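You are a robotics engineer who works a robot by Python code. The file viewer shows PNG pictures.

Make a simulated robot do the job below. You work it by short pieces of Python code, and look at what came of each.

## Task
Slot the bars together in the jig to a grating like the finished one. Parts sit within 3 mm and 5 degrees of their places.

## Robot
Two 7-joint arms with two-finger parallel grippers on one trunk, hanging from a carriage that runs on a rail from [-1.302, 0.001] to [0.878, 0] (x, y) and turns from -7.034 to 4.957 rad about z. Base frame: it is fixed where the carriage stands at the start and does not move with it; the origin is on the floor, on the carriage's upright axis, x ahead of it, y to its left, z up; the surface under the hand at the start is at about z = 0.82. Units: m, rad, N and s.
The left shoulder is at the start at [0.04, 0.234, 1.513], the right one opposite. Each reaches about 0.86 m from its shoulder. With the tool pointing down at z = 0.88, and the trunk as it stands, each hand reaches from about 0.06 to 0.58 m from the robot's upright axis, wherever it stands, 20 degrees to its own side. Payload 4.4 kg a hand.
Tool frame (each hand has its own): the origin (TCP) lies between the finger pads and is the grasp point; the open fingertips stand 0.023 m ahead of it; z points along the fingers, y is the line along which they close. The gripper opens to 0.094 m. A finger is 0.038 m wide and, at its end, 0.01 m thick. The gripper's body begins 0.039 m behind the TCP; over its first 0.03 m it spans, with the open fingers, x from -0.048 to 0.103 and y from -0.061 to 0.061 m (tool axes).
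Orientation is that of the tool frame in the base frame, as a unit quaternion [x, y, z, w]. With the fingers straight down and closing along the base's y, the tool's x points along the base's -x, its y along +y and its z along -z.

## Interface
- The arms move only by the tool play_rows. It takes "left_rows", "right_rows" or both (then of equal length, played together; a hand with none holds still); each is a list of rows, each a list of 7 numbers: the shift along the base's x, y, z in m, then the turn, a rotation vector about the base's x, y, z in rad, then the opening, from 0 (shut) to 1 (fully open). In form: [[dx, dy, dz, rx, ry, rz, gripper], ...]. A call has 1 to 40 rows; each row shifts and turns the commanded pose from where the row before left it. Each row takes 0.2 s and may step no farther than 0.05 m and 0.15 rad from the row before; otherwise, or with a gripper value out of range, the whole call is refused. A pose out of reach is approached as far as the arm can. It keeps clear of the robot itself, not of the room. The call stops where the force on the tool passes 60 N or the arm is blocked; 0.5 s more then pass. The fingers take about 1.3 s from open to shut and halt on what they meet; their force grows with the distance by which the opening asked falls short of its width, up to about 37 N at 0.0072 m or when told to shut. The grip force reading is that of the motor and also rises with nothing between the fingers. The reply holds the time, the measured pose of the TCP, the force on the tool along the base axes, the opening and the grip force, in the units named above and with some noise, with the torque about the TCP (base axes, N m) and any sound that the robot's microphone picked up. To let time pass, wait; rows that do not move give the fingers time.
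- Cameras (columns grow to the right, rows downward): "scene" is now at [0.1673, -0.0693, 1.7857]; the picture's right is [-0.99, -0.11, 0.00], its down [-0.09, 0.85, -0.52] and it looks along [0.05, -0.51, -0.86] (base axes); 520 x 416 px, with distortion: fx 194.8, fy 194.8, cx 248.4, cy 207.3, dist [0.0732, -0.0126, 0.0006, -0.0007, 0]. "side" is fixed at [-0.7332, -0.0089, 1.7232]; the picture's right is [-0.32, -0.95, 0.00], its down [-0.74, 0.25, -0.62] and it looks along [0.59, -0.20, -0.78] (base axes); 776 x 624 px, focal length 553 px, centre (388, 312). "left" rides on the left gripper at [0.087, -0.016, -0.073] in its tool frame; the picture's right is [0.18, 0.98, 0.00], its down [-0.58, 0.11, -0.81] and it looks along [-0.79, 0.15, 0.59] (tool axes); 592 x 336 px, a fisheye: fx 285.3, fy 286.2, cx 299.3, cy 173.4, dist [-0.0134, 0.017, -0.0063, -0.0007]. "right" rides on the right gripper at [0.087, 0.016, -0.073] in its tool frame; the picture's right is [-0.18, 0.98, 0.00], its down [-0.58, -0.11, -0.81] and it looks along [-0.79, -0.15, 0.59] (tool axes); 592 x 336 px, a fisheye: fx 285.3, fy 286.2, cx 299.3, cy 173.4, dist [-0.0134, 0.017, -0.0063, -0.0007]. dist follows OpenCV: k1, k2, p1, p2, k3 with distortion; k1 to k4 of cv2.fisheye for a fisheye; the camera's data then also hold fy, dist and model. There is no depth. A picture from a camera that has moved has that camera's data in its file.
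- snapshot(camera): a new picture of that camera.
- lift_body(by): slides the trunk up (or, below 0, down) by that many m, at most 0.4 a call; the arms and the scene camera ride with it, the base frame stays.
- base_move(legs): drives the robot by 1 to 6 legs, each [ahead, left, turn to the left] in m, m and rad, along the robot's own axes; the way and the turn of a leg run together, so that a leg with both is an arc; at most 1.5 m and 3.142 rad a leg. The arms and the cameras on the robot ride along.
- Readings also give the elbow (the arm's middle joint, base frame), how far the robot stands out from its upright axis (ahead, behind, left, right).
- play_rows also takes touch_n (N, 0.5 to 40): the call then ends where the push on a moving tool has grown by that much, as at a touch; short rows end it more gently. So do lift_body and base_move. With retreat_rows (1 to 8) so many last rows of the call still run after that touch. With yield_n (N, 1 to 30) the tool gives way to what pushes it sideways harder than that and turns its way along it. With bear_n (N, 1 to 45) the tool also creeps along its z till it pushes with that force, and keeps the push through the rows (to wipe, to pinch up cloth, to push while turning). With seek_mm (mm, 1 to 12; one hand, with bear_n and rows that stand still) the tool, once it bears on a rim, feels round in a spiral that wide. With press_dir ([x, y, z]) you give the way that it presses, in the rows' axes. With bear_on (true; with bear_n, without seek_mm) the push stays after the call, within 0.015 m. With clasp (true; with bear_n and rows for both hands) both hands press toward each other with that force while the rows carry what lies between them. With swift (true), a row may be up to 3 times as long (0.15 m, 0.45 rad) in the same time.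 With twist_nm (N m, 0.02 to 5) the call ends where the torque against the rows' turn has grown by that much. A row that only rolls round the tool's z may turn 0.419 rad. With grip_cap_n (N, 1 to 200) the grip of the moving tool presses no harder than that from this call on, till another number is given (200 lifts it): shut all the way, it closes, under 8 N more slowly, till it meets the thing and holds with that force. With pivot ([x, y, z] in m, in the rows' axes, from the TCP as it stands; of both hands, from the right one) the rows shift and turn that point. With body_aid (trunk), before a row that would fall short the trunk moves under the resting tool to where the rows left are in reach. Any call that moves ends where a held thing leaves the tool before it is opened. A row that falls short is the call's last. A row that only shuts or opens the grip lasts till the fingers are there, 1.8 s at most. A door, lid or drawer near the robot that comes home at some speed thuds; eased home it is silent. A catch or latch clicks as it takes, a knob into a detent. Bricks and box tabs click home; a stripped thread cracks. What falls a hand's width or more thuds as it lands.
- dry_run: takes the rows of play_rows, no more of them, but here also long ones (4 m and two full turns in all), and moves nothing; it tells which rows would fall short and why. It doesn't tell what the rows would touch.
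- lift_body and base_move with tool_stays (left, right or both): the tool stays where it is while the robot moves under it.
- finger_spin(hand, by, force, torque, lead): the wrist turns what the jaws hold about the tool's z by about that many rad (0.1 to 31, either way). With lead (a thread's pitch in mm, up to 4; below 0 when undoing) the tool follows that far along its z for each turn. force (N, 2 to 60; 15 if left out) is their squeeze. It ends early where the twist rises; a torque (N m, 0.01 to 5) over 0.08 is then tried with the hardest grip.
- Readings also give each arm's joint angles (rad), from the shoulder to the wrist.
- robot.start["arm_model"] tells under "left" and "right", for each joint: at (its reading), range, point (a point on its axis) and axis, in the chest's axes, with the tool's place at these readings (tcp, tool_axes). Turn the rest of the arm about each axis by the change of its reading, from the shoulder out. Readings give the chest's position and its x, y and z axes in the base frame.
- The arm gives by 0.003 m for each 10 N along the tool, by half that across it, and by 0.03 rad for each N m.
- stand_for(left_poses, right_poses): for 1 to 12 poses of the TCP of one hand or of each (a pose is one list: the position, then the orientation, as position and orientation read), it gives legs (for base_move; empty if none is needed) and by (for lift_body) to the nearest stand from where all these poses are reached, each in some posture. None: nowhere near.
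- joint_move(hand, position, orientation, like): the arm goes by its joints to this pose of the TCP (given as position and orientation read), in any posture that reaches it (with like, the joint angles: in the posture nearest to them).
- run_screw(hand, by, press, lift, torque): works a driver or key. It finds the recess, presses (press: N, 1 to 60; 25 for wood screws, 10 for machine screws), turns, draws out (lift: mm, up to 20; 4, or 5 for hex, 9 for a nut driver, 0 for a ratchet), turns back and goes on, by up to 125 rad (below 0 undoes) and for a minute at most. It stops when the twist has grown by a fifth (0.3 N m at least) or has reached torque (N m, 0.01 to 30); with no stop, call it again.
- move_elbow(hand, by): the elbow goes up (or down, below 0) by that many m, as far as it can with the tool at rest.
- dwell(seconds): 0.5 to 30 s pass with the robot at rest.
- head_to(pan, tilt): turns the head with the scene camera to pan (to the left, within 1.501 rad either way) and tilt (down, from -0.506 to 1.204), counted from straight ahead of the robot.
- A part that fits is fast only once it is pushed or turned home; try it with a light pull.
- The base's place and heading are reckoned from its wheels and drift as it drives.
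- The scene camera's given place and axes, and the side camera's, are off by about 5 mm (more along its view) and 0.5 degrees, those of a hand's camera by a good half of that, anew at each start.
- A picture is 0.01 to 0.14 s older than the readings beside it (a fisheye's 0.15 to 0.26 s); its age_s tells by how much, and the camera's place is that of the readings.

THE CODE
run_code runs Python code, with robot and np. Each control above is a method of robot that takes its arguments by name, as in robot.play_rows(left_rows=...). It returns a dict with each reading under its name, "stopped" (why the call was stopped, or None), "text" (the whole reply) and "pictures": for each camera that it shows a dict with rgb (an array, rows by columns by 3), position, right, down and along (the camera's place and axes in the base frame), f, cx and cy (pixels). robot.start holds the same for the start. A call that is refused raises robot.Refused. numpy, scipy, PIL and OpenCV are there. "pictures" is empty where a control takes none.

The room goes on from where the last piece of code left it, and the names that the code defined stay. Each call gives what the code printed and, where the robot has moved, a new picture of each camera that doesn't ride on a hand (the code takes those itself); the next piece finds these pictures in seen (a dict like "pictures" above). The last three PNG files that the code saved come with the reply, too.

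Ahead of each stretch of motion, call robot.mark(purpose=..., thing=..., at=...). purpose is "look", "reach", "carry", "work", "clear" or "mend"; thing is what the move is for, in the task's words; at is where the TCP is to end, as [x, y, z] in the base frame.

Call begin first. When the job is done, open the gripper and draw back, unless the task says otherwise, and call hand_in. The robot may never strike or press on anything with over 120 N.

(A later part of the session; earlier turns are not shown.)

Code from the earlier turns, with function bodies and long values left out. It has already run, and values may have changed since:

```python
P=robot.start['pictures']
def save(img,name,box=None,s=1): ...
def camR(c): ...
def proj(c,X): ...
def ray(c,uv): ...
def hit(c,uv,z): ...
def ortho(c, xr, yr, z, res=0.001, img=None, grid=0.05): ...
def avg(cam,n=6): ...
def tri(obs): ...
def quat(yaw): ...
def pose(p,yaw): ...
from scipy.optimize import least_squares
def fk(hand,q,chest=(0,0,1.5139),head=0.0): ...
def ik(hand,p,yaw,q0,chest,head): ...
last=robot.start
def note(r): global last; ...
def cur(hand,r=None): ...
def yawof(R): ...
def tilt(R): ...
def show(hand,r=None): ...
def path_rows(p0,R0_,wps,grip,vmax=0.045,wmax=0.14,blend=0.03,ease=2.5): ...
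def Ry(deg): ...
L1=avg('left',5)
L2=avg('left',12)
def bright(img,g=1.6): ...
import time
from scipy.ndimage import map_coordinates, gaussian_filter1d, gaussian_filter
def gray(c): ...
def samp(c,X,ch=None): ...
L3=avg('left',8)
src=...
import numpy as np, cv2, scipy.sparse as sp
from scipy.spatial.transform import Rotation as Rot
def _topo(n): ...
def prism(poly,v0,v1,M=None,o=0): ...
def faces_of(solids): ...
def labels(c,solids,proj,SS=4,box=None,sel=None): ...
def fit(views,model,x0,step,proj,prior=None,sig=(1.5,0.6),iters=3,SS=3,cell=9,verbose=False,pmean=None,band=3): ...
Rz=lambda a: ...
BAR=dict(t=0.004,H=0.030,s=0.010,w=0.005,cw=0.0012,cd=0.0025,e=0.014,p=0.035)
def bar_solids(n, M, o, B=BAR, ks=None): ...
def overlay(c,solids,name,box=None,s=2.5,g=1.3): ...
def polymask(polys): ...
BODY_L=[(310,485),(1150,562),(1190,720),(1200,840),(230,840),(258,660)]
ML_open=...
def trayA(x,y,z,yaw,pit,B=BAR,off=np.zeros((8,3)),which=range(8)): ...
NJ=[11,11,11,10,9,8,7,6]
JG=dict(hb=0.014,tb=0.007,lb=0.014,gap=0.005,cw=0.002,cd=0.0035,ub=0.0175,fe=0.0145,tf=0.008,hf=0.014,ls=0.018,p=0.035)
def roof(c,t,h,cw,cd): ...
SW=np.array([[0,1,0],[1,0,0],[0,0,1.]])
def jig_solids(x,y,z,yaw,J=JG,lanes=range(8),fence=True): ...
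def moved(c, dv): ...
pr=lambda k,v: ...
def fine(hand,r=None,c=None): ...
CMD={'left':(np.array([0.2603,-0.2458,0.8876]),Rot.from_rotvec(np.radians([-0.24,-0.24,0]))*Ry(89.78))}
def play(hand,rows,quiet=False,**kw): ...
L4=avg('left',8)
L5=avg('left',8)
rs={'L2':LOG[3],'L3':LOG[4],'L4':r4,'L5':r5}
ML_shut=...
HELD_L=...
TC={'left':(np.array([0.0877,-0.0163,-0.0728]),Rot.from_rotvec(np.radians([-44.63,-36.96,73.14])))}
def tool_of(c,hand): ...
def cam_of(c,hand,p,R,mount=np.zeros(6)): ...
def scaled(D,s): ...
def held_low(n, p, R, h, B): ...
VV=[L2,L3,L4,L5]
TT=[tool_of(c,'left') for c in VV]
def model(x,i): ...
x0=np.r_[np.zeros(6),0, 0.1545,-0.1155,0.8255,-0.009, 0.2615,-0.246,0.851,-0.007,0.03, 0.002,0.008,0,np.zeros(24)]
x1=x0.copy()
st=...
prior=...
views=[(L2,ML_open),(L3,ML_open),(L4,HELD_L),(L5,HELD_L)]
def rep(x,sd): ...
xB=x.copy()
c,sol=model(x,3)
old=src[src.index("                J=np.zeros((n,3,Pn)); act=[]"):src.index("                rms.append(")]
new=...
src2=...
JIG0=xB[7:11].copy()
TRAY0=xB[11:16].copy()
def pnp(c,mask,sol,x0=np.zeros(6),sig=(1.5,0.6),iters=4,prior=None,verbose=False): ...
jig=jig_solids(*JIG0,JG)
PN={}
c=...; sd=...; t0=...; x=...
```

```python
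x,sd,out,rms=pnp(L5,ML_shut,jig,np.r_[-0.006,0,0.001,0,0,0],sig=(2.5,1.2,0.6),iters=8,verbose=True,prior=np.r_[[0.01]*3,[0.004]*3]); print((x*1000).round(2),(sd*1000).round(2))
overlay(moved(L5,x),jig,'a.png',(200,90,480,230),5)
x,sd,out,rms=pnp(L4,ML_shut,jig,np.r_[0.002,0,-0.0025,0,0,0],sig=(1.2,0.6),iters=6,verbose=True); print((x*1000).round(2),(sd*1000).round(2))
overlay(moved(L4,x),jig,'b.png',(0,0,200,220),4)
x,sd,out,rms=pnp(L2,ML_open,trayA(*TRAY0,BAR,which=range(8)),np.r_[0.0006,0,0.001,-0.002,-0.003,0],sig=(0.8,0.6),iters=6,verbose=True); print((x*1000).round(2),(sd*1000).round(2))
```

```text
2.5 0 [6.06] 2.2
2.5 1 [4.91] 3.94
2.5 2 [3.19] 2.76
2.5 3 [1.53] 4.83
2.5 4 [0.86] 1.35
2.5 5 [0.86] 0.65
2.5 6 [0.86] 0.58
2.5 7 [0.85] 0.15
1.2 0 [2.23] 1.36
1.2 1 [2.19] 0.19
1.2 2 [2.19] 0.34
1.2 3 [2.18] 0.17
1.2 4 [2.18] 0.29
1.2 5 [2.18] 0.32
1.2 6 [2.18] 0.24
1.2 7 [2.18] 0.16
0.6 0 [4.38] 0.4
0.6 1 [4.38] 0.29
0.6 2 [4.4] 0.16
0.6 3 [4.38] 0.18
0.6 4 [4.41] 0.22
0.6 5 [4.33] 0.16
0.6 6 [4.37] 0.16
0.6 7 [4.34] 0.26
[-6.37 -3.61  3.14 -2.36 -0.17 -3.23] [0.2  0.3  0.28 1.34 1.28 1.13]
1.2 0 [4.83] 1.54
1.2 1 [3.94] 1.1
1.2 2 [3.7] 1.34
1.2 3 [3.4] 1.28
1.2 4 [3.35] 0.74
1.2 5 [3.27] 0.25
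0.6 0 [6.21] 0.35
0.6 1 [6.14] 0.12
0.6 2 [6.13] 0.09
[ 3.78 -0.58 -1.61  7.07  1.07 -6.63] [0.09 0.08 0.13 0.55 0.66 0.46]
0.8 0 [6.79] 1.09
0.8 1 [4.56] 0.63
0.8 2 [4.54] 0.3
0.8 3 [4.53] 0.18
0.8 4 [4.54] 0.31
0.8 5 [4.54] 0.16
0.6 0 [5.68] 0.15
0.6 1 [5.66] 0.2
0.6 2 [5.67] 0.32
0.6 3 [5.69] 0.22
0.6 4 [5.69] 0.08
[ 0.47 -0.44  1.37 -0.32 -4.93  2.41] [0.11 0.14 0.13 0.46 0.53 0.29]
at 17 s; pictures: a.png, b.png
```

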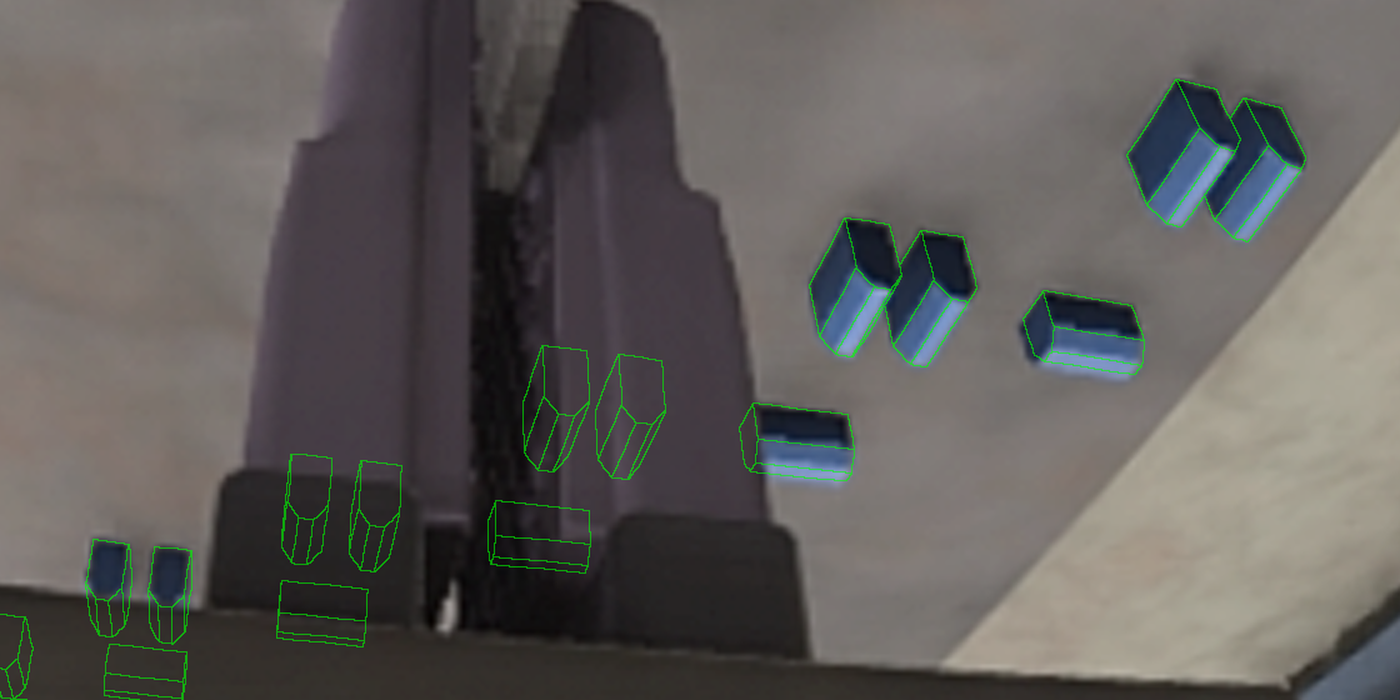

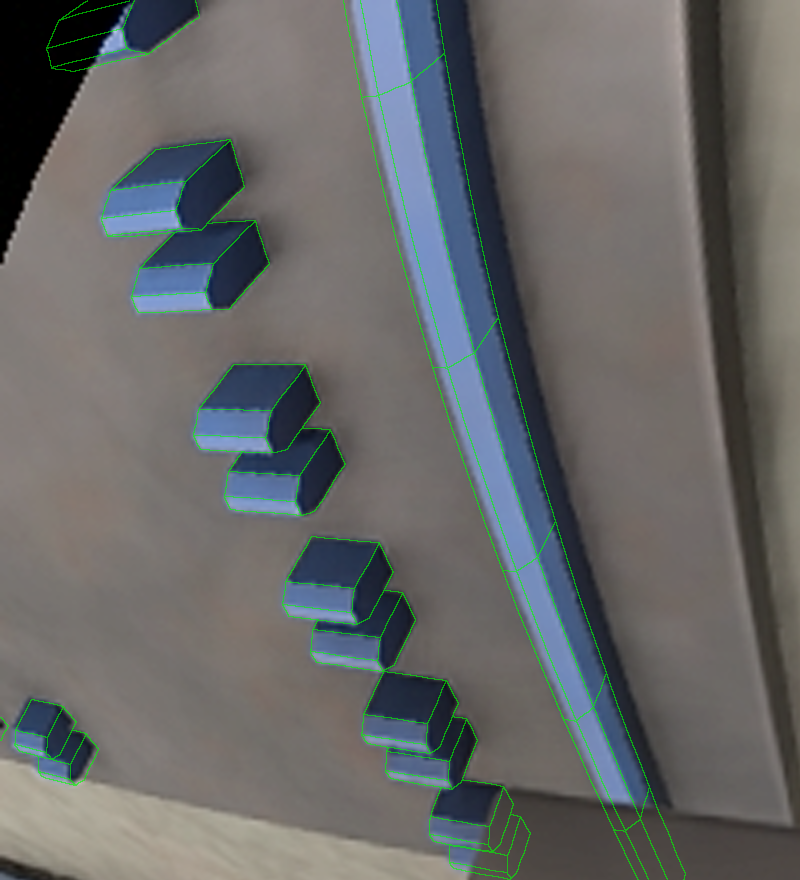

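```python
JG.update(hf=JG['hb'],fe2=0.018,fe=0.019,tf=JG['tb'],cf=JG['cw'],ub=0.0175,ub2=0.0175)
def jig_solids(x,y,z,yaw,J=JG,lanes=range(8),fence=True):
    R_=Rz(yaw); o=np.array([x,y,z]); p=J['p']; out=[]
    for j in lanes:
        n=NJ[j]
        for xc in (-J['ub'],-(n-1)*p+J['ub2']):
            for sgn in (1,-1):
                out.append(prism(roof(-j*p+sgn*(J['gap']+J['tb'])/2,J['tb'],J['hb'],J['cw'],J['cd']),xc-J['lb']/2,xc+J['lb']/2,R_@SW,o))
        out.append(prism(roof(-(n-1)*p-J['fe2']-J['tf']/2,J['tf'],J['hb'],J['cw'],J['cd']),-j*p-J['ls']/2,-j*p+J['ls']/2,R_,o))
        if fence: out.append(prism(roof(J['fe']+J['tf']/2,J['tf'],J['hb'],J['cw'],J['cd']),-j*p-p/2,-j*p+p/2+(0 if j else 0),R_,o))
    return out
jk=['hb','tb','lb','gap','cw','cd','ub2','fe','fe2','tf','ls']
def model(x,i):
    J=dict(JG); J.update(zip(jk,x[24:]))
    return moved(VV[i],x[6*i:6*i+6]),jig_solids(*JIG0,J)
x0=np.r_[np.array([0.5,-0.2,1.2,-1,-3.5,1, -0.2,-0.5,0,1,-2,0, 2.2,-0.4,-2.3,2,-1,-1, -6.4,-3.6,3.1,-2.4,0,-3])/1000,[JG[k] for k in jk]]
st=np.r_[np.tile([0.0003]*3+[0.002]*3,4),[0.0004]*len(jk)]
x,sd,out,rms=fit([(L2,ML_open),(L3,ML_open),(L4,ML_shut),(L5,ML_shut)],model,x0,st,proj,prior=st*10,sig=(1.5,0.6),iters=6,SS=4,verbose=True)
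print((x[:24]*1000).round(2).reshape(4,6)); print((sd[:24]*1000).round(2).reshape(4,6)); pr(jk,x[24:]); xC=x.copy(); HC=out['H']
```

```text
1.5 0 [2.31, 3.09, 5.42, 4.45] 6.66
1.5 1 [1.91, 2.65, 4.66, 3.38] 4.04
1.5 2 [1.93, 2.49, 4.38, 3.01] 2.65
1.5 3 [1.92, 2.28, 4.13, 2.72] 1.36
1.5 4 [1.86, 2.28, 3.83, 2.6] 1.2
1.5 5 [1.88, 2.27, 3.67, 2.59] 1.02
0.6 0 [6.04, 5.8, 7.75, 6.4] 1.61
0.6 1 [5.88, 5.63, 7.36, 6.35] 1.26
0.6 2 [5.82, 5.55, 7.25, 6.4] 0.96
0.6 3 [5.78, 5.48, 7.3, 6.42] 1.15
0.6 4 [5.73, 5.5, 7.28, 6.47] 0.59
0.6 5 [5.72, 5.47, 7.29, 6.48] 0.43
[[  1.03   0.11  -0.12  -3.38  -1.42   0.33]
 [ -0.27  -0.31  -0.98  -1.03  -2.33   0.85]
 [  2.54  -0.12  -2.69   2.42  -2.61  -2.41]
 [ -3.92  -1.68  -0.96 -17.34  18.11  -2.12]]
[[0.25 0.33 0.44 1.5  0.88 0.57]
 [0.18 0.1  0.17 0.81 0.72 0.55]
 [0.16 0.09 0.16 0.7  0.81 0.59]
 [0.37 0.37 0.48 2.08 2.26 1.5 ]]
{'hb': 11.79, 'tb': 6.56, 'lb': 14.3, 'gap': 5.19, 'cw': 2.02, 'cd': 3.68, 'ub2': 18.49, 'fe': 19.54, 'fe2': 17.1, 'tf': 5.38, 'ls': 16.25}
at 17 s; pictures: none, as the robot has not moved
```

```python
JG.update(dict(hb=0.01232,tb=0.00668,lb=0.0142,gap=0.005,cw=0.0021,cd=0.0029,ub=0.0175,ub2=0.018,fe2=0.0178,tf=0.0066,ls=0.0164))
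jk=['hb','tb','lb','gap','cw','cd','ub2','fe2','tf','ls']
def nofence(c,m):
    m=m.astype(np.uint8).copy()
    pts=np.array([[JIG0[0]+a,y,z] for y in np.linspace(-0.1,-0.39,30) for a,z in [(0.010,0.838),(0.032,0.825)]]).reshape(30,2,3)
    uv=proj(c,pts); cv2.fillPoly(m,[np.round(np.r_[uv[:,0],uv[::-1,1]]).astype(np.int32)],0); return m>0
def model(x,i):
    J=dict(JG); J.update(zip(jk,x[24:]))
    return moved(VV[i],x[6*i:6*i+6]),jig_solids(*JIG0,J,fence=False)
x0=np.r_[np.array([0.65,0.06,0.96,-2.3,-2.8,0.5, -0.2,-0.5,0,1,-2,0, 3.78,-0.58,-1.61,7,1,-6.6, -6.4,-3.6,3.1,-2.4,0,-3])/1000,[JG[k] for k in jk]]
st=np.r_[np.tile([0.0003]*3+[0.002]*3,4),[0.0004]*len(jk)]
x,sd,out,rms=fit([(L2,nofence(L2,ML_open)),(L3,nofence(L3,ML_open)),(L4,nofence(L4,ML_shut)),(L5,ML_shut)],model,x0,st,proj,prior=st*10,sig=(1.0,0.6),iters=6,SS=4); print(rms)
print((x[:24]*1000).round(2).reshape(4,6)); print((sd[:24]*1000).round(2).reshape(4,6)); pr(jk,x[24:]); xC=x.copy(); HC=out['H']
import matplotlib; matplotlib.use('Agg'); import matplotlib.pyplot as plt
fig,ax=plt.subplots(figsize=(11,7))
for i,col in enumerate('rgb'):
    c=moved(VV[i],x[6*i:6*i+6]); xs=np.arange(0.005,0.035,0.0001); ys=np.arange(-0.14,-0.19,-0.001); z=JIG0[2]+0.012
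    X=np.stack(np.broadcast_arrays(xs[None],ys[:,None],0.0),-1)@Rz(JIG0[3]).T+[JIG0[0],JIG0[1],z]
    prof=samp(c,X,c['rgb'][...,1].astype(float)).mean(0); gr=np.abs(np.gradient(gaussian_filter1d(prof,1.5)))
    pk=[k for k in range(1,len(gr)-1) if gr[k]>gr[k-1] and gr[k]>=gr[k+1] and gr[k]>0.5]
    cl=Rz(JIG0[3]).T@(c['position']-[JIG0[0],JIG0[1],z])
    for k in pk:
        zz=np.array([-0.014,0.004]); ax.plot((xs[k]+(cl[0]-xs[k])*zz/cl[2])*1000,(zz+0.012)*1000,col)
    print(i,[(round(xs[k]*1000,1),round(gr[k],1)) for k in pk])
ax.set_aspect('equal'); ax.grid(); fig.savefig('a.png')
```

```text
[4.99, 4.95, 4.39, 6.62]
[[ 1.67 -0.32  2.31  1.28 -2.15 -0.26]
 [ 0.52 -0.8   0.23  3.07 -0.65 -1.49]
 [ 2.67 -0.29 -2.37  2.92 -0.28 -2.9 ]
 [-6.32 -3.25  2.49 -5.12  3.02 -2.71]]
[[0.28 0.3  0.47 1.5  0.92 0.65]
 [0.22 0.11 0.19 0.89 0.72 0.7 ]
 [0.21 0.1  0.15 0.74 0.83 0.76]
 [0.37 0.37 0.47 2.11 2.27 1.38]]
{'hb': 12.37, 'tb': 6.64, 'lb': 14.28, 'gap': 5.06, 'cw': 2.04, 'cd': 2.95, 'ub2': 17.88, 'fe2': 18.16, 'tf': 5.38, 'ls': 16.23}
Traceback (most recent call last):
  File "code26", line 15, in <module>
    import matplotlib; matplotlib.use('Agg'); import matplotlib.pyplot as plt
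    ^^^^^^^^^^^^^^^^^
ModuleNotFoundError: No module named 'matplotlib'
at 17 s; pictures: none, as the robot has not moved
```

```python
im=np.full((600,1000,3),255,np.uint8); T_=lambda a,b:(int((a-5)*30),int(520-b*30))
for a in range(5,39): cv2.line(im,T_(a,-2),T_(a,17),(225,225,225) if a%5 else (160,160,160)); 
for b in range(-2,18): cv2.line(im,T_(5,b),T_(38,b),(225,225,225) if b%5 else (160,160,160))
for i,col in enumerate([(255,0,0),(0,160,0),(0,0,255)]):
    c=moved(VV[i],x[6*i:6*i+6]); xs=np.arange(0.005,0.04,0.0001); ys=np.arange(-0.125,-0.18,-0.001); z=JIG0[2]+0.012
    X=np.stack(np.broadcast_arrays(xs[None],ys[:,None],0.0),-1)@Rz(JIG0[3]).T+[JIG0[0],JIG0[1],z]
    prof=np.nanmean(samp(c,X,c['rgb'][...,2].astype(float)),0); gr=np.abs(np.gradient(gaussian_filter1d(prof,1.5)))
    pk=[k for k in range(1,len(gr)-1) if gr[k]>gr[k-1] and gr[k]>=gr[k+1] and gr[k]>0.5]
    cl=Rz(JIG0[3]).T@(c['position']-[JIG0[0],JIG0[1],z])
    for k in pk:
        zz=np.array([-0.014,0.004]); a=(xs[k]+(cl[0]-xs[k])*zz/cl[2])*1000; b=(zz+0.012)*1000; cv2.line(im,T_(a[0],b[0]),T_(a[1],b[1]),col,1,cv2.LINE_AA)
    print(i,[(round(float(xs[k]*1000),1),round(float(gr[k]),1)) for k in pk])
save(im,'a.png')
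save(bright(L5['rgb'],1.4),'b.png',(345,100,470,195),9)
```

```text
0 [(21.0, 3.3), (26.6, 3.6), (29.4, 3.8), (31.2, 1.7)]
1 [(21.4, 4.8), (27.1, 4.2), (30.5, 4.6), (32.2, 0.6), (33.3, 1.8)]
2 [(22.3, 5.2), (27.7, 4.5), (31.6, 4.5), (34.4, 0.6), (35.5, 2.3), (37.8, 0.5)]
at 17 s; pictures: a.png, b.png
```

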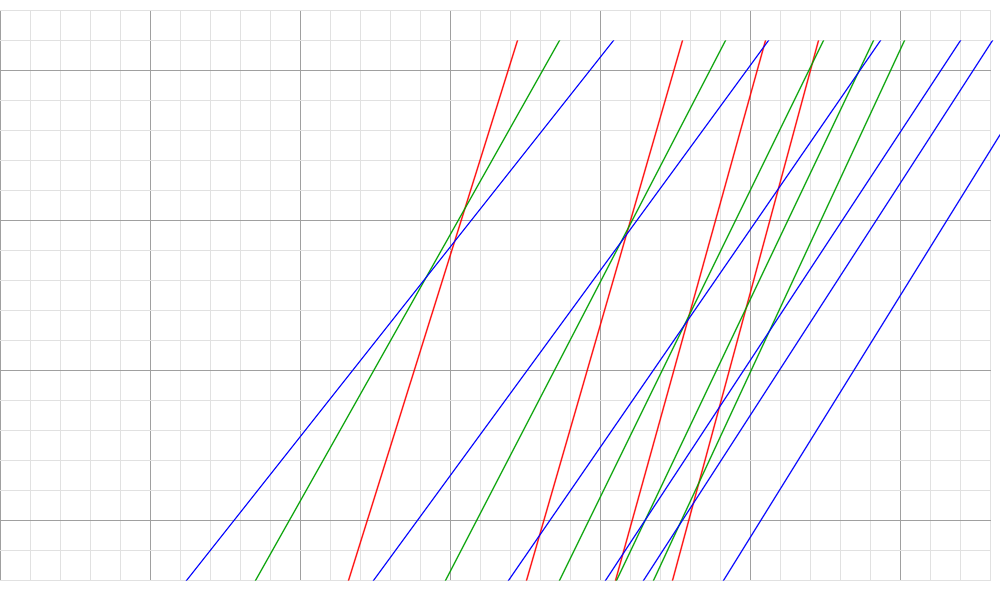

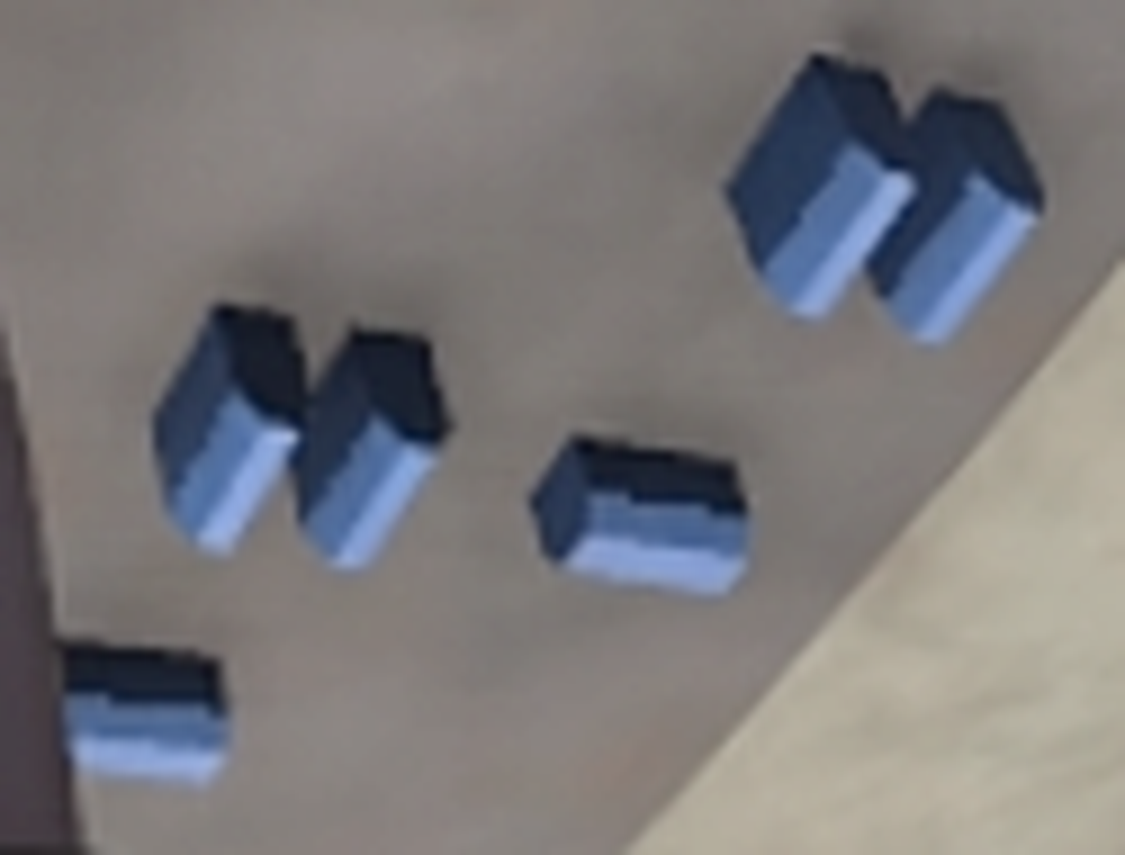

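```python
JG.update(dict(hb=0.01235,tb=0.00665,lb=0.01425,gap=0.00505,cw=0.00205,cd=0.00295,ub=0.0175,ub2=0.0178,fe=0.018,fe2=0.018,tf=0.010,ts=0.009,hf=0.0098,ls=0.0163))
def jig_solids(x,y,z,yaw,J=JG,lanes=range(8),fence=True):
    R_=Rz(yaw); o=np.array([x,y,z]); p=J['p']; out=[]
    for j in lanes:
        n=NJ[j]
        for xc in (-J['ub'],-(n-1)*p+J['ub2']):
            for sgn in (1,-1):
                out.append(prism(roof(-j*p+sgn*(J['gap']+J['tb'])/2,J['tb'],J['hb'],J['cw'],J['cd']),xc-J['lb']/2,xc+J['lb']/2,R_@SW,o))
        out.append(prism(roof(-(n-1)*p-J['fe2']-J['ts']/2,J['ts'],J['hf'],J['cw'],J['cd']),-j*p-J['ls']/2,-j*p+J['ls']/2,R_,o))
        if fence: out.append(prism(roof(J['fe']+J['tf']/2,J['tf'],J['hf'],J['cw'],J['cd']),-j*p-p/2,-j*p+p/2,R_,o))
    return out
jk=['hb','tb','lb','gap','cw','cd','ub2','fe','fe2','tf','ts','hf','ls']
def model(x,i):
    J=dict(JG); J.update(zip(jk,x[24:37])); sol=jig_solids(*JIG0,J)
    if i<3: sol+=trayA(*x[37:42],BAR,which=range(0 if i<2 else 1,8))
    return moved(VV[i],x[6*i:6*i+6]),sol
x0=np.r_[np.array([0.8,-0.3,1.5,0,-3.5,1, 0,-0.6,0,1,-2,0, 2.3,-0.3,-2.4,2.5,-1,-2, -6.4,-3.6,3.1,-2.4,0,-3])/1000,[JG[k] for k in jk],TRAY0]
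st=np.r_[np.tile([0.0003]*3+[0.002]*3,4),[0.0004]*len(jk),[0.0003]*3,0.002,0.0001]
x,sd,out,rms=fit([(L2,ML_open),(L3,ML_open),(L4,ML_shut),(L5,ML_shut)],model,x0,st,proj,prior=st*10,sig=(1.0,0.6),iters=5,SS=4); print(rms)
print((x[:24]*1000).round(2).reshape(4,6)); print((sd[:24]*1000).round(2).reshape(4,6)); pr(jk,x[24:37]); print((x[37:]*1000).round(2)); xC=x.copy(); HC=out['H']+np.diag(1/(st*10)**2)
JG.update(zip(jk,x[24:37])); TRAY0=x[37:42].copy()
```

```text
[5.31, 5.96, 6.38, 3.32]
[[ 1.06  0.02  1.7  -0.88 -3.32  0.61]
 [ 0.11 -0.6   0.12  1.47 -2.44 -0.75]
 [ 2.29 -0.22 -2.47  1.61 -2.   -2.26]
 [-6.43 -4.07  3.38 -0.2  -1.33 -3.99]]
[[0.09 0.09 0.1  0.36 0.23 0.24]
 [0.06 0.05 0.07 0.22 0.17 0.23]
 [0.06 0.04 0.06 0.23 0.17 0.24]
 [0.3  0.29 0.38 1.54 1.81 1.19]]
{'hb': 12.35, 'tb': 6.67, 'lb': 14.24, 'gap': 5.02, 'cw': 2.05, 'cd': 2.93, 'ub2': 18.27, 'fe': 17.95, 'fe2': 17.52, 'tf': 9.63, 'ts': 8.31, 'hf': 9.23, 'ls': 16.3}
[ 261.91 -245.77  851.54   -7.95   29.9 ]
at 17 s; pictures: none, as the robot has not moved
```

```python
CT=[moved(VV[i],xC[6*i:6*i+6]) for i in range(4)]   # cameras in the model frame
def handeye(tools,cams,use_scale=True,my=None,show_=True):
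    def f(z):
        m=z[:6]; s=1+z[6]*use_scale; Rw=Rot.from_euler('z',z[10]); o=[]
        for (p,R),c in zip(tools,cams):
            cp=cam_of(c,'left',p,R,m); pos=Rw.apply((c['position']-JIG0[:3])*s)+JIG0[:3]+z[7:10]
            o+=list((pos-cp['position'])/0.0007)+list((Rw*Rot.from_matrix(camR(c).T)*Rot.from_matrix(camR(cp).T).inv()).as_rotvec()/0.0015)
        o+=list(m[:3]/0.003)+list(m[3:]/0.005)+[z[6]/0.05,(m[1]-0.0012)/0.0003]
        return np.array(o)
    s=least_squares(f,np.zeros(11)); sd=np.sqrt(np.diag(np.linalg.inv(s.jac.T@s.jac)))
    print((s.x*1000).round(2),'\n',(sd*1000).round(2),'cost',round(s.cost,1)); print((s.fun[:6*len(cams)].reshape(-1,6)*([0.7]*3+[1.5]*3)).round(1))
    return s.x
z1=handeye(TT,CT)
z2=handeye([cur('left',rs[k]) for k in ['L2','L3','L4','L5']],CT)
cm=[(np.array([0.262,-0.235,0.99]),TT[0][1]),(np.array([0.2603,-0.2458,0.8876]),TT[1][1]),(np.array([0.2628,-0.2463,0.858]),TT[2][1]),(np.array([0.0145,-0.256,0.886]),TT[3][1])]
z3=handeye(cm,CT)
# held bar in the nominal tool frame of the camera
for c in (L4,L5):
    p,R=tool_of(c,'left')
    st=np.array([0.0003,0.0003,0.005,0.0002,0.005,0.01])
    x,sd,out,rms=fit([(c,HELD_L)],lambda h,i:(c,held_low(9,p,R,h,BAR)),[0,0.0085,0,-0.0012,0,0],st,proj,prior=[0.003,0.003,0.01,0.003,0.01,0.005],sig=(1.0,0.6),iters=6,SS=4)
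    print((x*1000).round(2),(sd*1000).round(2),rms)
```

```text
[ -0.87   1.37  -0.11  -1.94   0.87   1.57 -30.55   3.19  -1.69   4.09  -0.01] 
 [0.81 0.29 3.   0.74 0.74 4.84 4.25 0.47 0.58 3.09 4.89] cost 24.5
[[ 0.1  0.2 -1.6 -1.7 -1.4  2.2]
 [-0.8 -0.1  0.   0.6 -0.5  0.8]
 [ 1.3  0.4 -1.6  0.8 -0.1 -0.7]
 [-0.5 -0.5  3.2  1.7 -0.5 -2.4]]
[ -0.91   1.33   0.19  -2.42   0.54   1.23 -29.7    2.89  -1.95   3.82   0.63] 
 [0.81 0.29 3.   0.74 0.74 4.84 4.25 0.47 0.58 3.09 4.89] cost 21.5
[[ 0.1  0.9 -1.4 -2.3 -1.8  1.8]
 [ 0.6 -0.7  0.5  1.5 -0.3 -0.1]
 [-0.2  0.2 -1.8  1.2  0.9  1. ]
 [-0.4 -0.4  2.7  1.   0.4 -2.9]]
[ -1.97   1.27  -0.09  -1.94   0.87   0.15 -31.71   3.06  -1.96   4.71   1.44] 
 [0.81 0.29 3.   0.74 0.74 4.84 4.25 0.47 0.58 3.09 4.89] cost 11.8
[[-0.1  0.3 -0.8 -1.7 -1.4  2.2]
 [-0.1  0.3 -0.2  0.6 -0.5  0.8]
 [ 0.5 -0.5 -1.   0.8 -0.1 -0.7]
 [-0.3 -0.2  2.   1.7 -0.5 -2.4]]
[-2.41 11.49 -9.88 -0.83  4.74 -0.29] [0.38 0.6  6.63 0.13 1.82 3.28] [7.49]
[ 1.06  6.52 -6.3  -2.4  11.91  6.74] [0.52 0.85 7.86 0.2  2.89 3.32] [6.54]
at 17 s; pictures: none, as the robot has not moved
```

```python
def cyl(c,hand,phi,psi):
    p,R=tool_of(c,hand); PH,PS=np.meshgrid(np.radians(phi),np.radians(psi),indexing='ij')
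    dv=np.stack([-np.cos(PS)*np.sin(PH),np.sin(PS),np.cos(PS)*np.cos(PH)],-1)
    uv=proj(c,np.array(c['position'])+R.apply(dv.reshape(-1,3)).reshape(dv.shape)).astype(np.float32)
    return cv2.remap(c['rgb'].astype(np.float32),uv[...,0],uv[...,1],cv2.INTER_CUBIC)
phi=np.arange(30,80,0.05); psi=np.arange(-35,50,0.05)
L0=P['left']
ims={k:cyl(c,'left',phi,psi) for k,c in [('L0',L0),('L1',L1),('L2',L2),('L3',L3),('L4',L4),('L5',L5)]}
save(np.vstack([bright(np.clip(ims[k],0,255),1.4) for k in ('L1',)]),'a.png',None,0.8)
def edge_at(im,ps,ph0,w=0.8,half=0.4):
    j=(psi>ps-half)&(psi<ps+half); i=np.where((phi>ph0-w)&(phi<ph0+w))[0]
    pr_=gaussian_filter1d(im[:,j].mean(1),2,axis=0); g=np.linalg.norm(np.gradient(pr_,axis=0),axis=1)
    k=i[np.argmax(g[i])]; return phi[k]+0.05*0.5*(g[k-1]-g[k+1])/(g[k-1]-2*g[k]+g[k+1]),g[k]
for k in ('L0','L2','L5'):
    print(k,[(int(ps),round(float(edge_at(ims[k],ps,61.5,2.5)[0]),2)) for ps in range(-22,42,6)])
```

```text
L0 [(-22, 61.8), (-16, 62.06), (-10, 61.98), (-4, 62.04), (2, 62.1), (8, 62.09), (14, 62.14), (20, 62.18), (26, 62.69), (32, 62.02), (38, 61.99)]
L2 [(-22, 61.92), (-16, 61.72), (-10, 61.96), (-4, 61.86), (2, 61.84), (8, 62.03), (14, 61.88), (20, 61.91), (26, 61.98), (32, 62.12), (38, 62.16)]
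L5 [(-22, 61.91), (-16, 61.98), (-10, 61.94), (-4, 59.68), (2, 61.86), (8, 61.86), (14, 61.88), (20, 61.88), (26, 62.12), (32, 62.1), (38, 62.16)]
at 17 s; pictures: a.png
```

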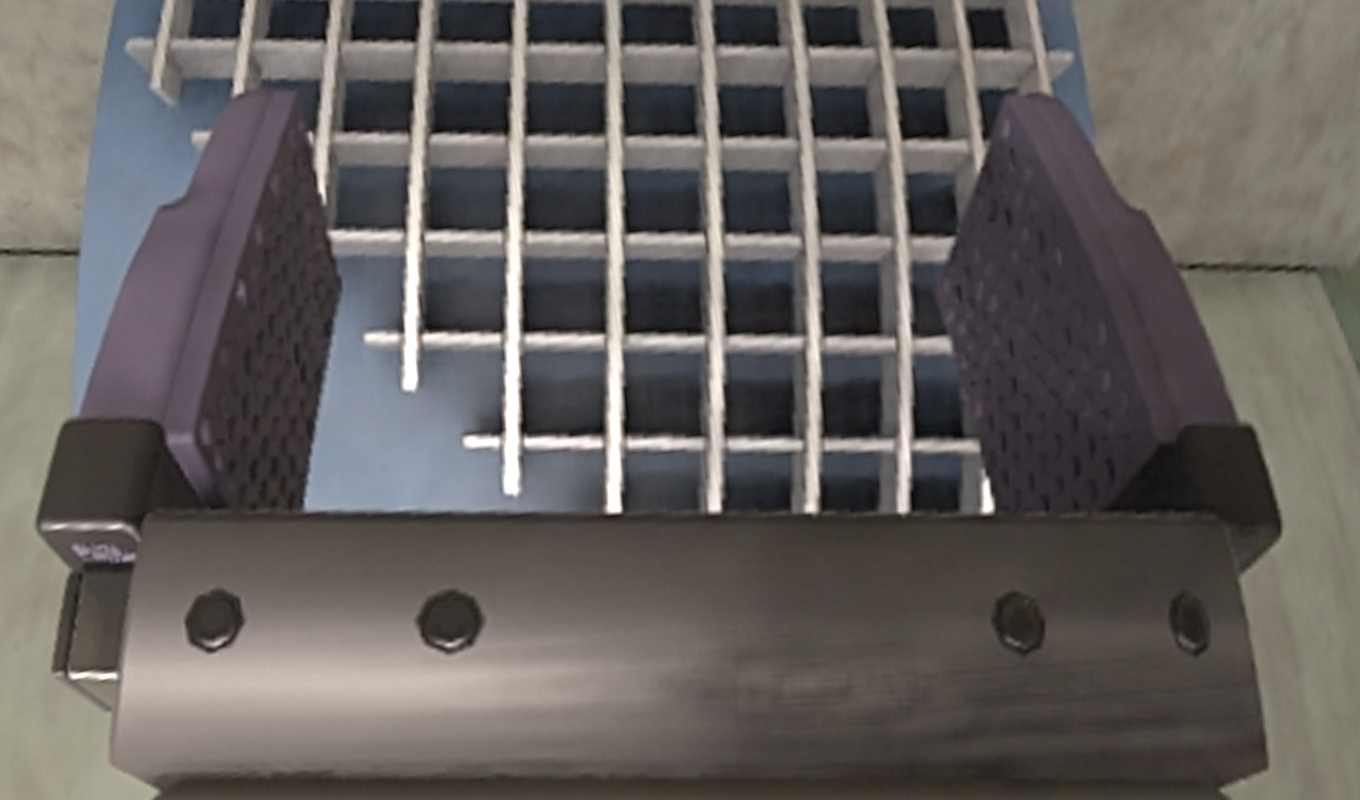

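```python
S_=34/35
BAR=scaled(BAR,S_); BAR['H']=0.030; JG=scaled(JG,S_); PITCH=0.034
def relocate(c): 
    c2=dict(c); c2['position']=(c['position']-JIG0[:3])*S_; return c2
CJ=[relocate(c) for c in CT]                       # cameras about the jig's origin, true scale
TRAYJ=np.r_[(TRAY0[:3]-JIG0[:3])*S_,TRAY0[3],TRAY0[4]*S_]
tools=[(0.6*cm[i][0]+0.2*TT[i][0]+0.2*cur('left',rs[k])[0]+([0,0,-0.0008] if i==3 else 0),TT[i][1]) for i,k in enumerate(['L2','L3','L4','L5'])]
def f(z):
    m=z[:6]; Rw=Rot.from_euler('z',z[9]); o=[]
    for (p,R),c in zip(tools,CJ):
        cp=cam_of(c,'left',p,R,m); pos=Rw.apply(c['position'])+z[6:9]
        o+=list((pos-cp['position'])/0.0007)+list((Rw*Rot.from_matrix(camR(c).T)*Rot.from_matrix(camR(cp).T).inv()).as_rotvec()/0.0015)
    o+=list(m[:3]/0.002)+[m[3]/0.001,m[4]/0.005,(m[5]+0.0066)/0.0005,(m[1]-0.0009)/0.0002]
    return np.array(o)
s=least_squares(f,np.r_[np.zeros(6),JIG0[:3],0]); z=s.x; print((z*1000).round(2)); print((s.fun[:24].reshape(-1,6)*([0.7]*3+[1.5]*3)).round(1))
MOUNT={'left':z[:6].copy()}
Rw=Rot.from_euler('z',z[9])
JIG=np.r_[z[6:9],JIG0[3]+z[9]]; TRAYA=np.r_[Rw.apply(TRAYJ[:3])+z[6:9],TRAYJ[3]+z[9],TRAYJ[4]]
print('JIG',JIG.round(5),'TRAYA',TRAYA.round(5))
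def locate(c,hand,mask,sol,p,R,sig=(2.0,1.0,0.6),iters=5,ptilt=0.002,ppos=0.004,x0=np.zeros(6)):
    """tool pose in the model's frame, from a hand picture"""
    st=np.r_[[0.0003]*3,[0.002]*3]; mk=lambda x:(p+x[:3],Rot.from_rotvec(x[3:])*R)
    x,sd,out,rms=fit([(c,mask)],lambda x,i:(cam_of(c,hand,*mk(x),MOUNT[hand]),sol),x0,st,proj,prior=np.r_[[ppos]*3,ptilt,ptilt,0.004],pmean=np.zeros(6),sig=sig,iters=iters)
    print('  locate',(x[:3]*1000).round(2),np.degrees(x[3:]).round(2),'sd',(sd[:3]*1000).round(2),np.degrees(sd[5]).round(2),'rms',rms)
    return mk(x)
jig=jig_solids(*JIG,JG)
pa,Ra=locate(L4,'left',ML_shut,jig+trayA(*TRAYA,BAR,which=range(1,8)),*tools[2],sig=(1.0,0.6))
print('bar middle in tool frame at the grip',(Ra.inv().apply(TRAYA[:3]-pa)*1000).round(2))
hz=Ra.inv().apply(TRAYA[:3]-pa)
for c in (L4,L5):
    p,R=tool_of(c,'left'); cc=cam_of(c,'left',p,R,MOUNT['left'])
    st=np.array([0.0003,0.0003,0.005,0.0002,0.005,0.01])
    x,sd,out,rms=fit([(c,HELD_L)],lambda h,i:(cc,held_low(9,p,R,h,BAR)),[hz[0],hz[2],0,0,0,0],st,proj,prior=[0.003,0.00005,0.001,0.003,0.01,0.001],sig=(1.0,0.6),iters=6,SS=4)
    print((x*1000).round(2),(sd*1000).round(2),rms)
overlay(cc,held_low(9,p,R,x,BAR),'a.png',(270,0,370,140),6,1.6)
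pb,Rb=locate(L5,'left',ML_shut,jig,*tools[3]); print(pb,np.degrees(yawof(Rb)),np.degrees(tilt(Rb)))
```

```text
[  -0.79    1.04   -0.     -1.27    0.87   -6.58  157.82 -116.8   829.57    8.12]
[[ 0.1  0.6 -1.1 -1.8 -2.   2.2]
 [ 0.1  0.2 -0.3  0.6 -1.2  0.8]
 [ 0.8  0.  -1.6  0.7 -0.7 -0.7]
 [-0.9 -0.9  2.9  1.1 -0.5 -2.4]]
JIG [ 0.15782 -0.1168   0.82957 -0.00159] TRAYA [ 0.26237 -0.24269  0.8546   0.00017  0.02904]
  locate [ 0.79  0.05 -1.63] [ 0.07 -0.04 -0.04] sd [0.01 0.02 0.01] 0.01 rms [6.59]
bar middle in tool frame at the grip [ 4.3  -1.23  1.91]
[ 4.26  1.92 -0.42 -1.02 -3.85  0.05] [0.06 0.05 0.99 0.08 1.76 0.98] [8.02]
[ 4.39  1.91  0.09 -1.24 42.51  0.06] [0.11 0.05 1.   0.17 3.71 0.99] [7.68]
  locate [-0.94 -0.5   2.84] [ 0.04 -0.   -0.11] sd [0.1  0.12 0.14] 0.05 rms [3.35]
[ 0.01312634 -0.25635819  0.88744385] -0.38474751336420426 [-0.03264991  0.06222241  0.00001789]
at 17 s; pictures: a.png
```

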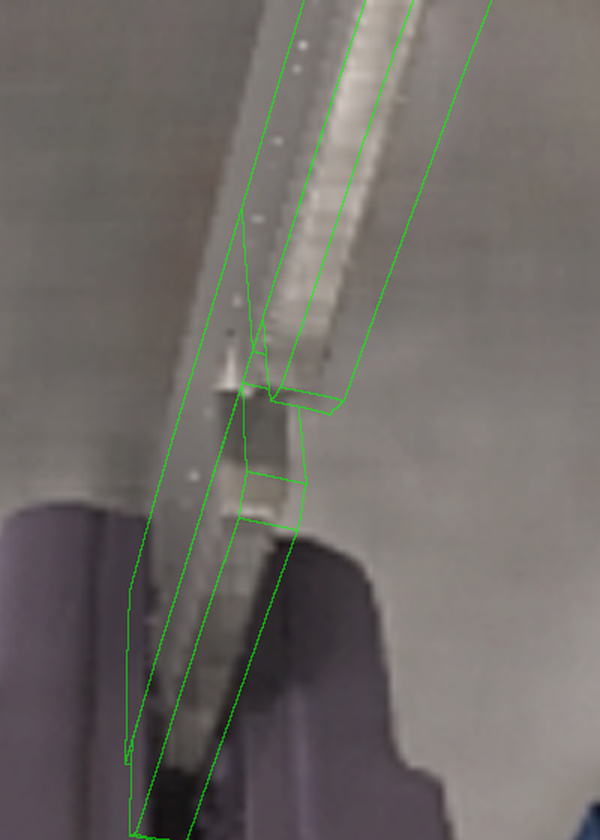

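```python
MOUNT['left'][1]=0.0021
pa,Ra=locate(L4,'left',ML_shut,jig+trayA(*TRAYA,BAR,which=range(1,8)),*tools[2],sig=(1.5,0.6),iters=4)
hz=Ra.inv().apply(TRAYA[:3]-pa); print('held',(hz*1000).round(2))
pb,Rb=locate(L5,'left',ML_shut,jig,*tools[3],x0=np.array([-0.001,0.0005,0.003,0,0,0]))
def lane_pose(j,hz):
    R=Ry(np.degrees(JIG[3])); mid=JIG[:3]+Rz(JIG[3])@np.array([-(NJ[j]-1)/2*PITCH,-j*PITCH,BAR['H']])
    return mid-R.apply([hz[0],0,hz[2]]),R
pt,Rt=lane_pose(4,hz); dp=pt-pb; dr=(Rt*Rb.inv()).as_rotvec()
print('move',(dp*1000).round(2),np.degrees(dr).round(2))
assert np.abs(dp[:2]).max()<0.008
robot.mark(purpose='carry',thing='9-slot lower bar',at=list(CMD['left'][0]+dp))
rows=[[dp[0]/2,dp[1]/2,-0.003,*(dr/2),0]]*2
n=6; rows+=[[0,0,(dp[2]+0.006-0.004)/n,0,0,0,0]]*n
z0=last['left_position'][2]
r=play('left',rows,touch_n=6); print(r['text'].split('\n')[0], 'sank %.4f of %.4f'%(z0-r['left_position'][2],-dp[2]))
L6=avg('left',4)
pc,Rc=locate(L6,'left',ML_shut,jig,pt,Rt); print('off the lane',((pc-pt)*1000).round(2))
```

```text
locate [-0.27  0.04 -1.61] [ 0.07 -0.04 -0.05] sd [0.01 0.02 0.01] 0.01 rms [6.6]
held [ 4.31 -0.17  1.92]
  locate [-0.94  0.55  2.86] [ 0.04 -0.01 -0.11] sd [0.1  0.12 0.14] 0.05 rms [3.34]
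move [  4.17   2.73 -25.97] [ 0.03 -0.05  0.29]
left t 19.4 [ 0.0177 -0.2533  0.8631] yaw -0.11 tilt [-0.   -0.23] F [-0.5, -1.0, -2.6] M [-0.01, -0.02, -0.01] open 0.0041 grip 37.5 stop stopped in row 8 (left hand): the force on the tool changed by as much as was asked; the commanded pose now lies on the row's line, as far along as the tool got
t: 19.4 sank 0.0217 of 0.0260
  locate [ 0.81  0.18 -0.46] [-0.03 -0.15  0.  ] sd [0.14 0.11 0.14] 0.08 rms [3.16]
off the lane [ 0.81  0.18 -0.46]
at 19 s; pictures: scene, side
```

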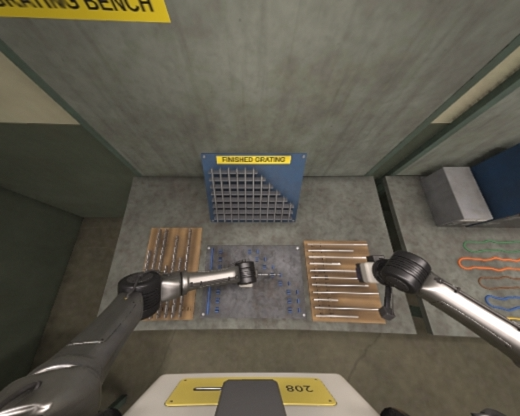

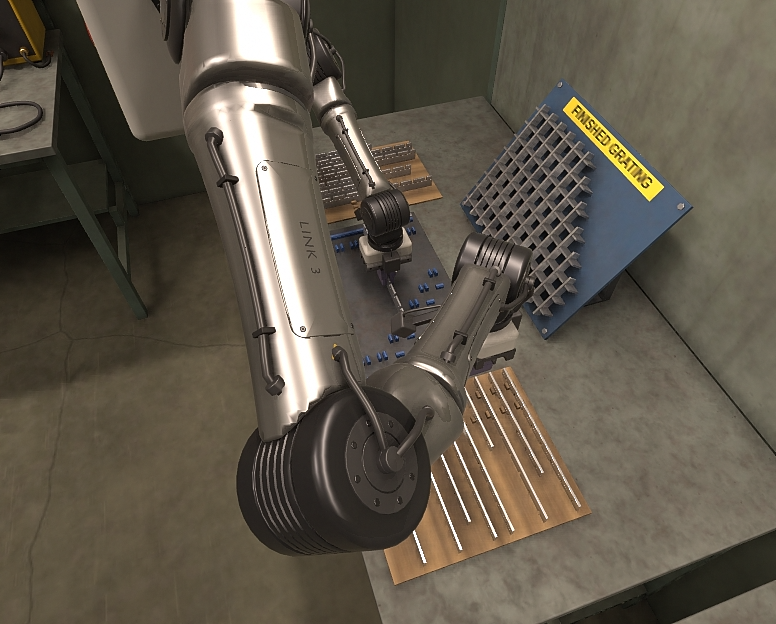

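```python
print(r['text'])
print(tool_of(L6,'left')[0], tool_of(L5,'left')[0])
save(np.hstack([bright(L5['rgb'][:230,180:480],1.4),bright(L6['rgb'][:230,180:480],1.4)]),'a.png',None,2.5)
S1=avg('side',4); save(bright(S1['rgb'],1.3),'b.png',(330,200,470,380),6)
```

```text
t: 19.4
left_position: [0.0177, -0.2533, 0.8631]
left_orientation: [1.0, -0.001, 0.002, 0.0]
left_force: [-0.5, -1.0, -2.6]
left_moment: [-0.01, -0.02, -0.01]
left_opening: 0.0041
left_finger_force: 37.5
left_joint angles: [0.438, 0.257, -1.613, 1.405, 0.464, -1.175, -0.159]
left_elbow: [0.2999, -0.1932, 1.1766]
right_position: [-0.3679, -0.254, 1.0996]
right_orientation: [0.704, 0.711, -0.002, 0.0]
right_force: [0.1, -0.3, -0.3]
right_moment: [0.0, -0.03, 0.01]
right_opening: 0.0184
right_finger_force: 0.1
right_joint angles: [-0.342, 1.183, -0.351, 2.278, 0.805, -1.333, 0.803]
right_elbow: [-0.5797, -0.0206, 1.3612]
left joints allow a turn about the tool's z of: [3.491, -3.665]
trunk travel left (down, up): [-0.65, 0.12]
robot x, y, heading: [-0.0037, -0.0028, -1.558]
stands out: [0.304, 0.094, 0.367, 0.66]
chest position: [-0.0001, 0.0004, 1.5124]
chest axes: [[0.0085, -1.0, 0.0], [1.0, 0.0085, -0.0001], [0.0001, 0.0, 1.0]]
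head pan, tilt: [0.0, 1.199]
stopped in row 8 (left hand): the force on the tool changed by as much as was asked; the commanded pose now lies on the row's line, as far along as the tool got
[ 0.01740691 -0.2521192   0.86266986] [ 0.01353919 -0.25537206  0.88422131]
at 19 s; pictures: a.png, b.png
```

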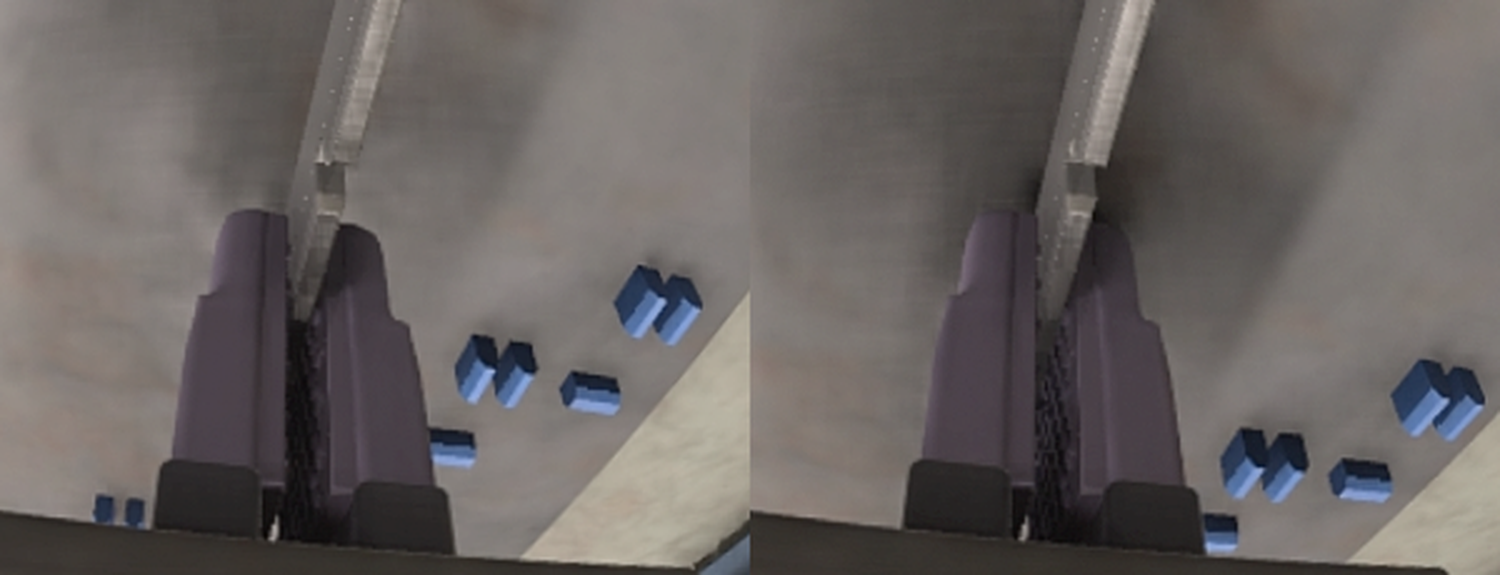

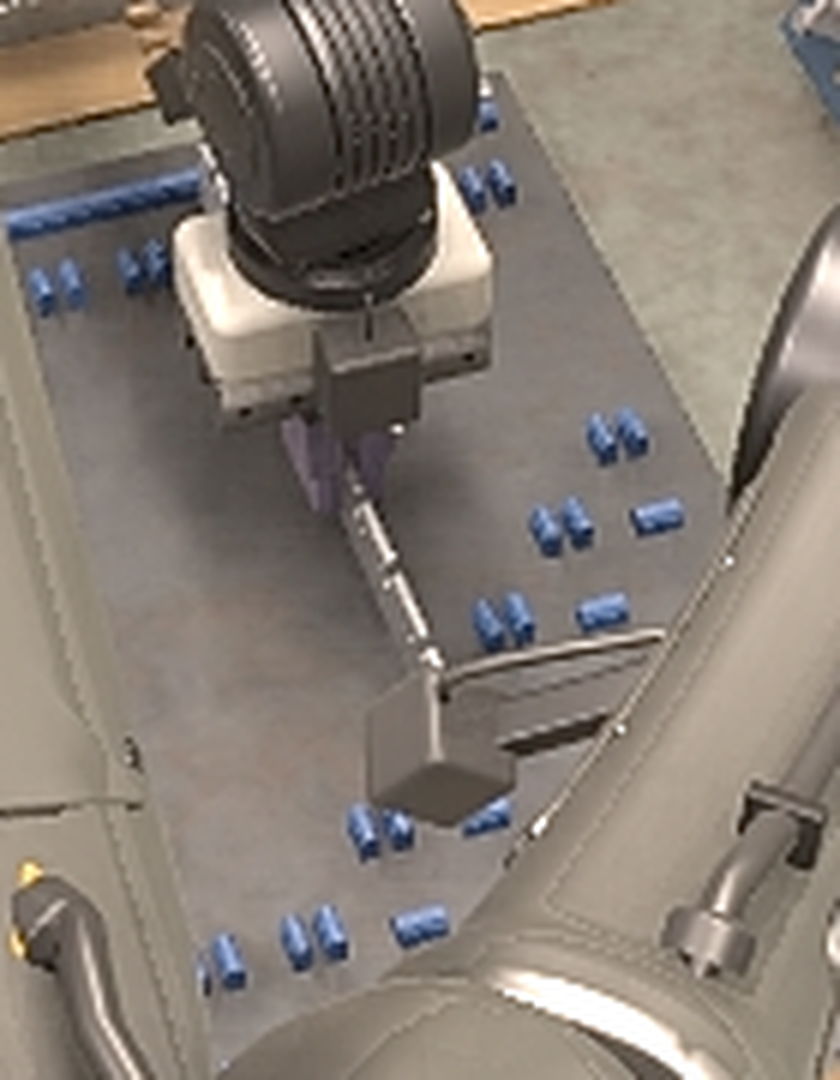

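```python
m2=ML_shut.copy(); m2[:,:300]=False
locate(L5,'left',m2,jig,*tools[3],x0=np.array([-0.001,0.0005,0.003,0,0,0]),sig=(1.0,0.6))
r=play('left',[[0,0,-0.0012,0,0,0,0]]*6,touch_n=8)
L7=avg('left',4); print(tool_of(L7,'left')[0])
pc,Rc=locate(L7,'left',ML_shut,jig,pt,Rt); print('off the lane',((pc-pt)*1000).round(2))
```

```text
locate [-1.03  0.49  2.76] [ 0.04 -0.01 -0.11] sd [0.14 0.12 0.16] 0.07 rms [3.34]
left t 20.7 [ 0.0178 -0.2532  0.8631] yaw -0.11 tilt [-0.   -0.23] F [-0.5, 0.5, -3.0] M [-0.01, 0.02, 0.05] open 0.0041 grip 37.2 stop stopped in row 4 (left hand): the force on the tool changed by as much as was asked; the commanded pose now lies on the row's line, as far along as the tool got
[ 0.01740466 -0.25205509  0.86278041]
  locate [ 0.78  0.23 -0.43] [-0.05 -0.16  0.03] sd [0.14 0.11 0.15] 0.08 rms [3.3]
off the lane [ 0.78  0.23 -0.43]
at 21 s; pictures: scene, side
```

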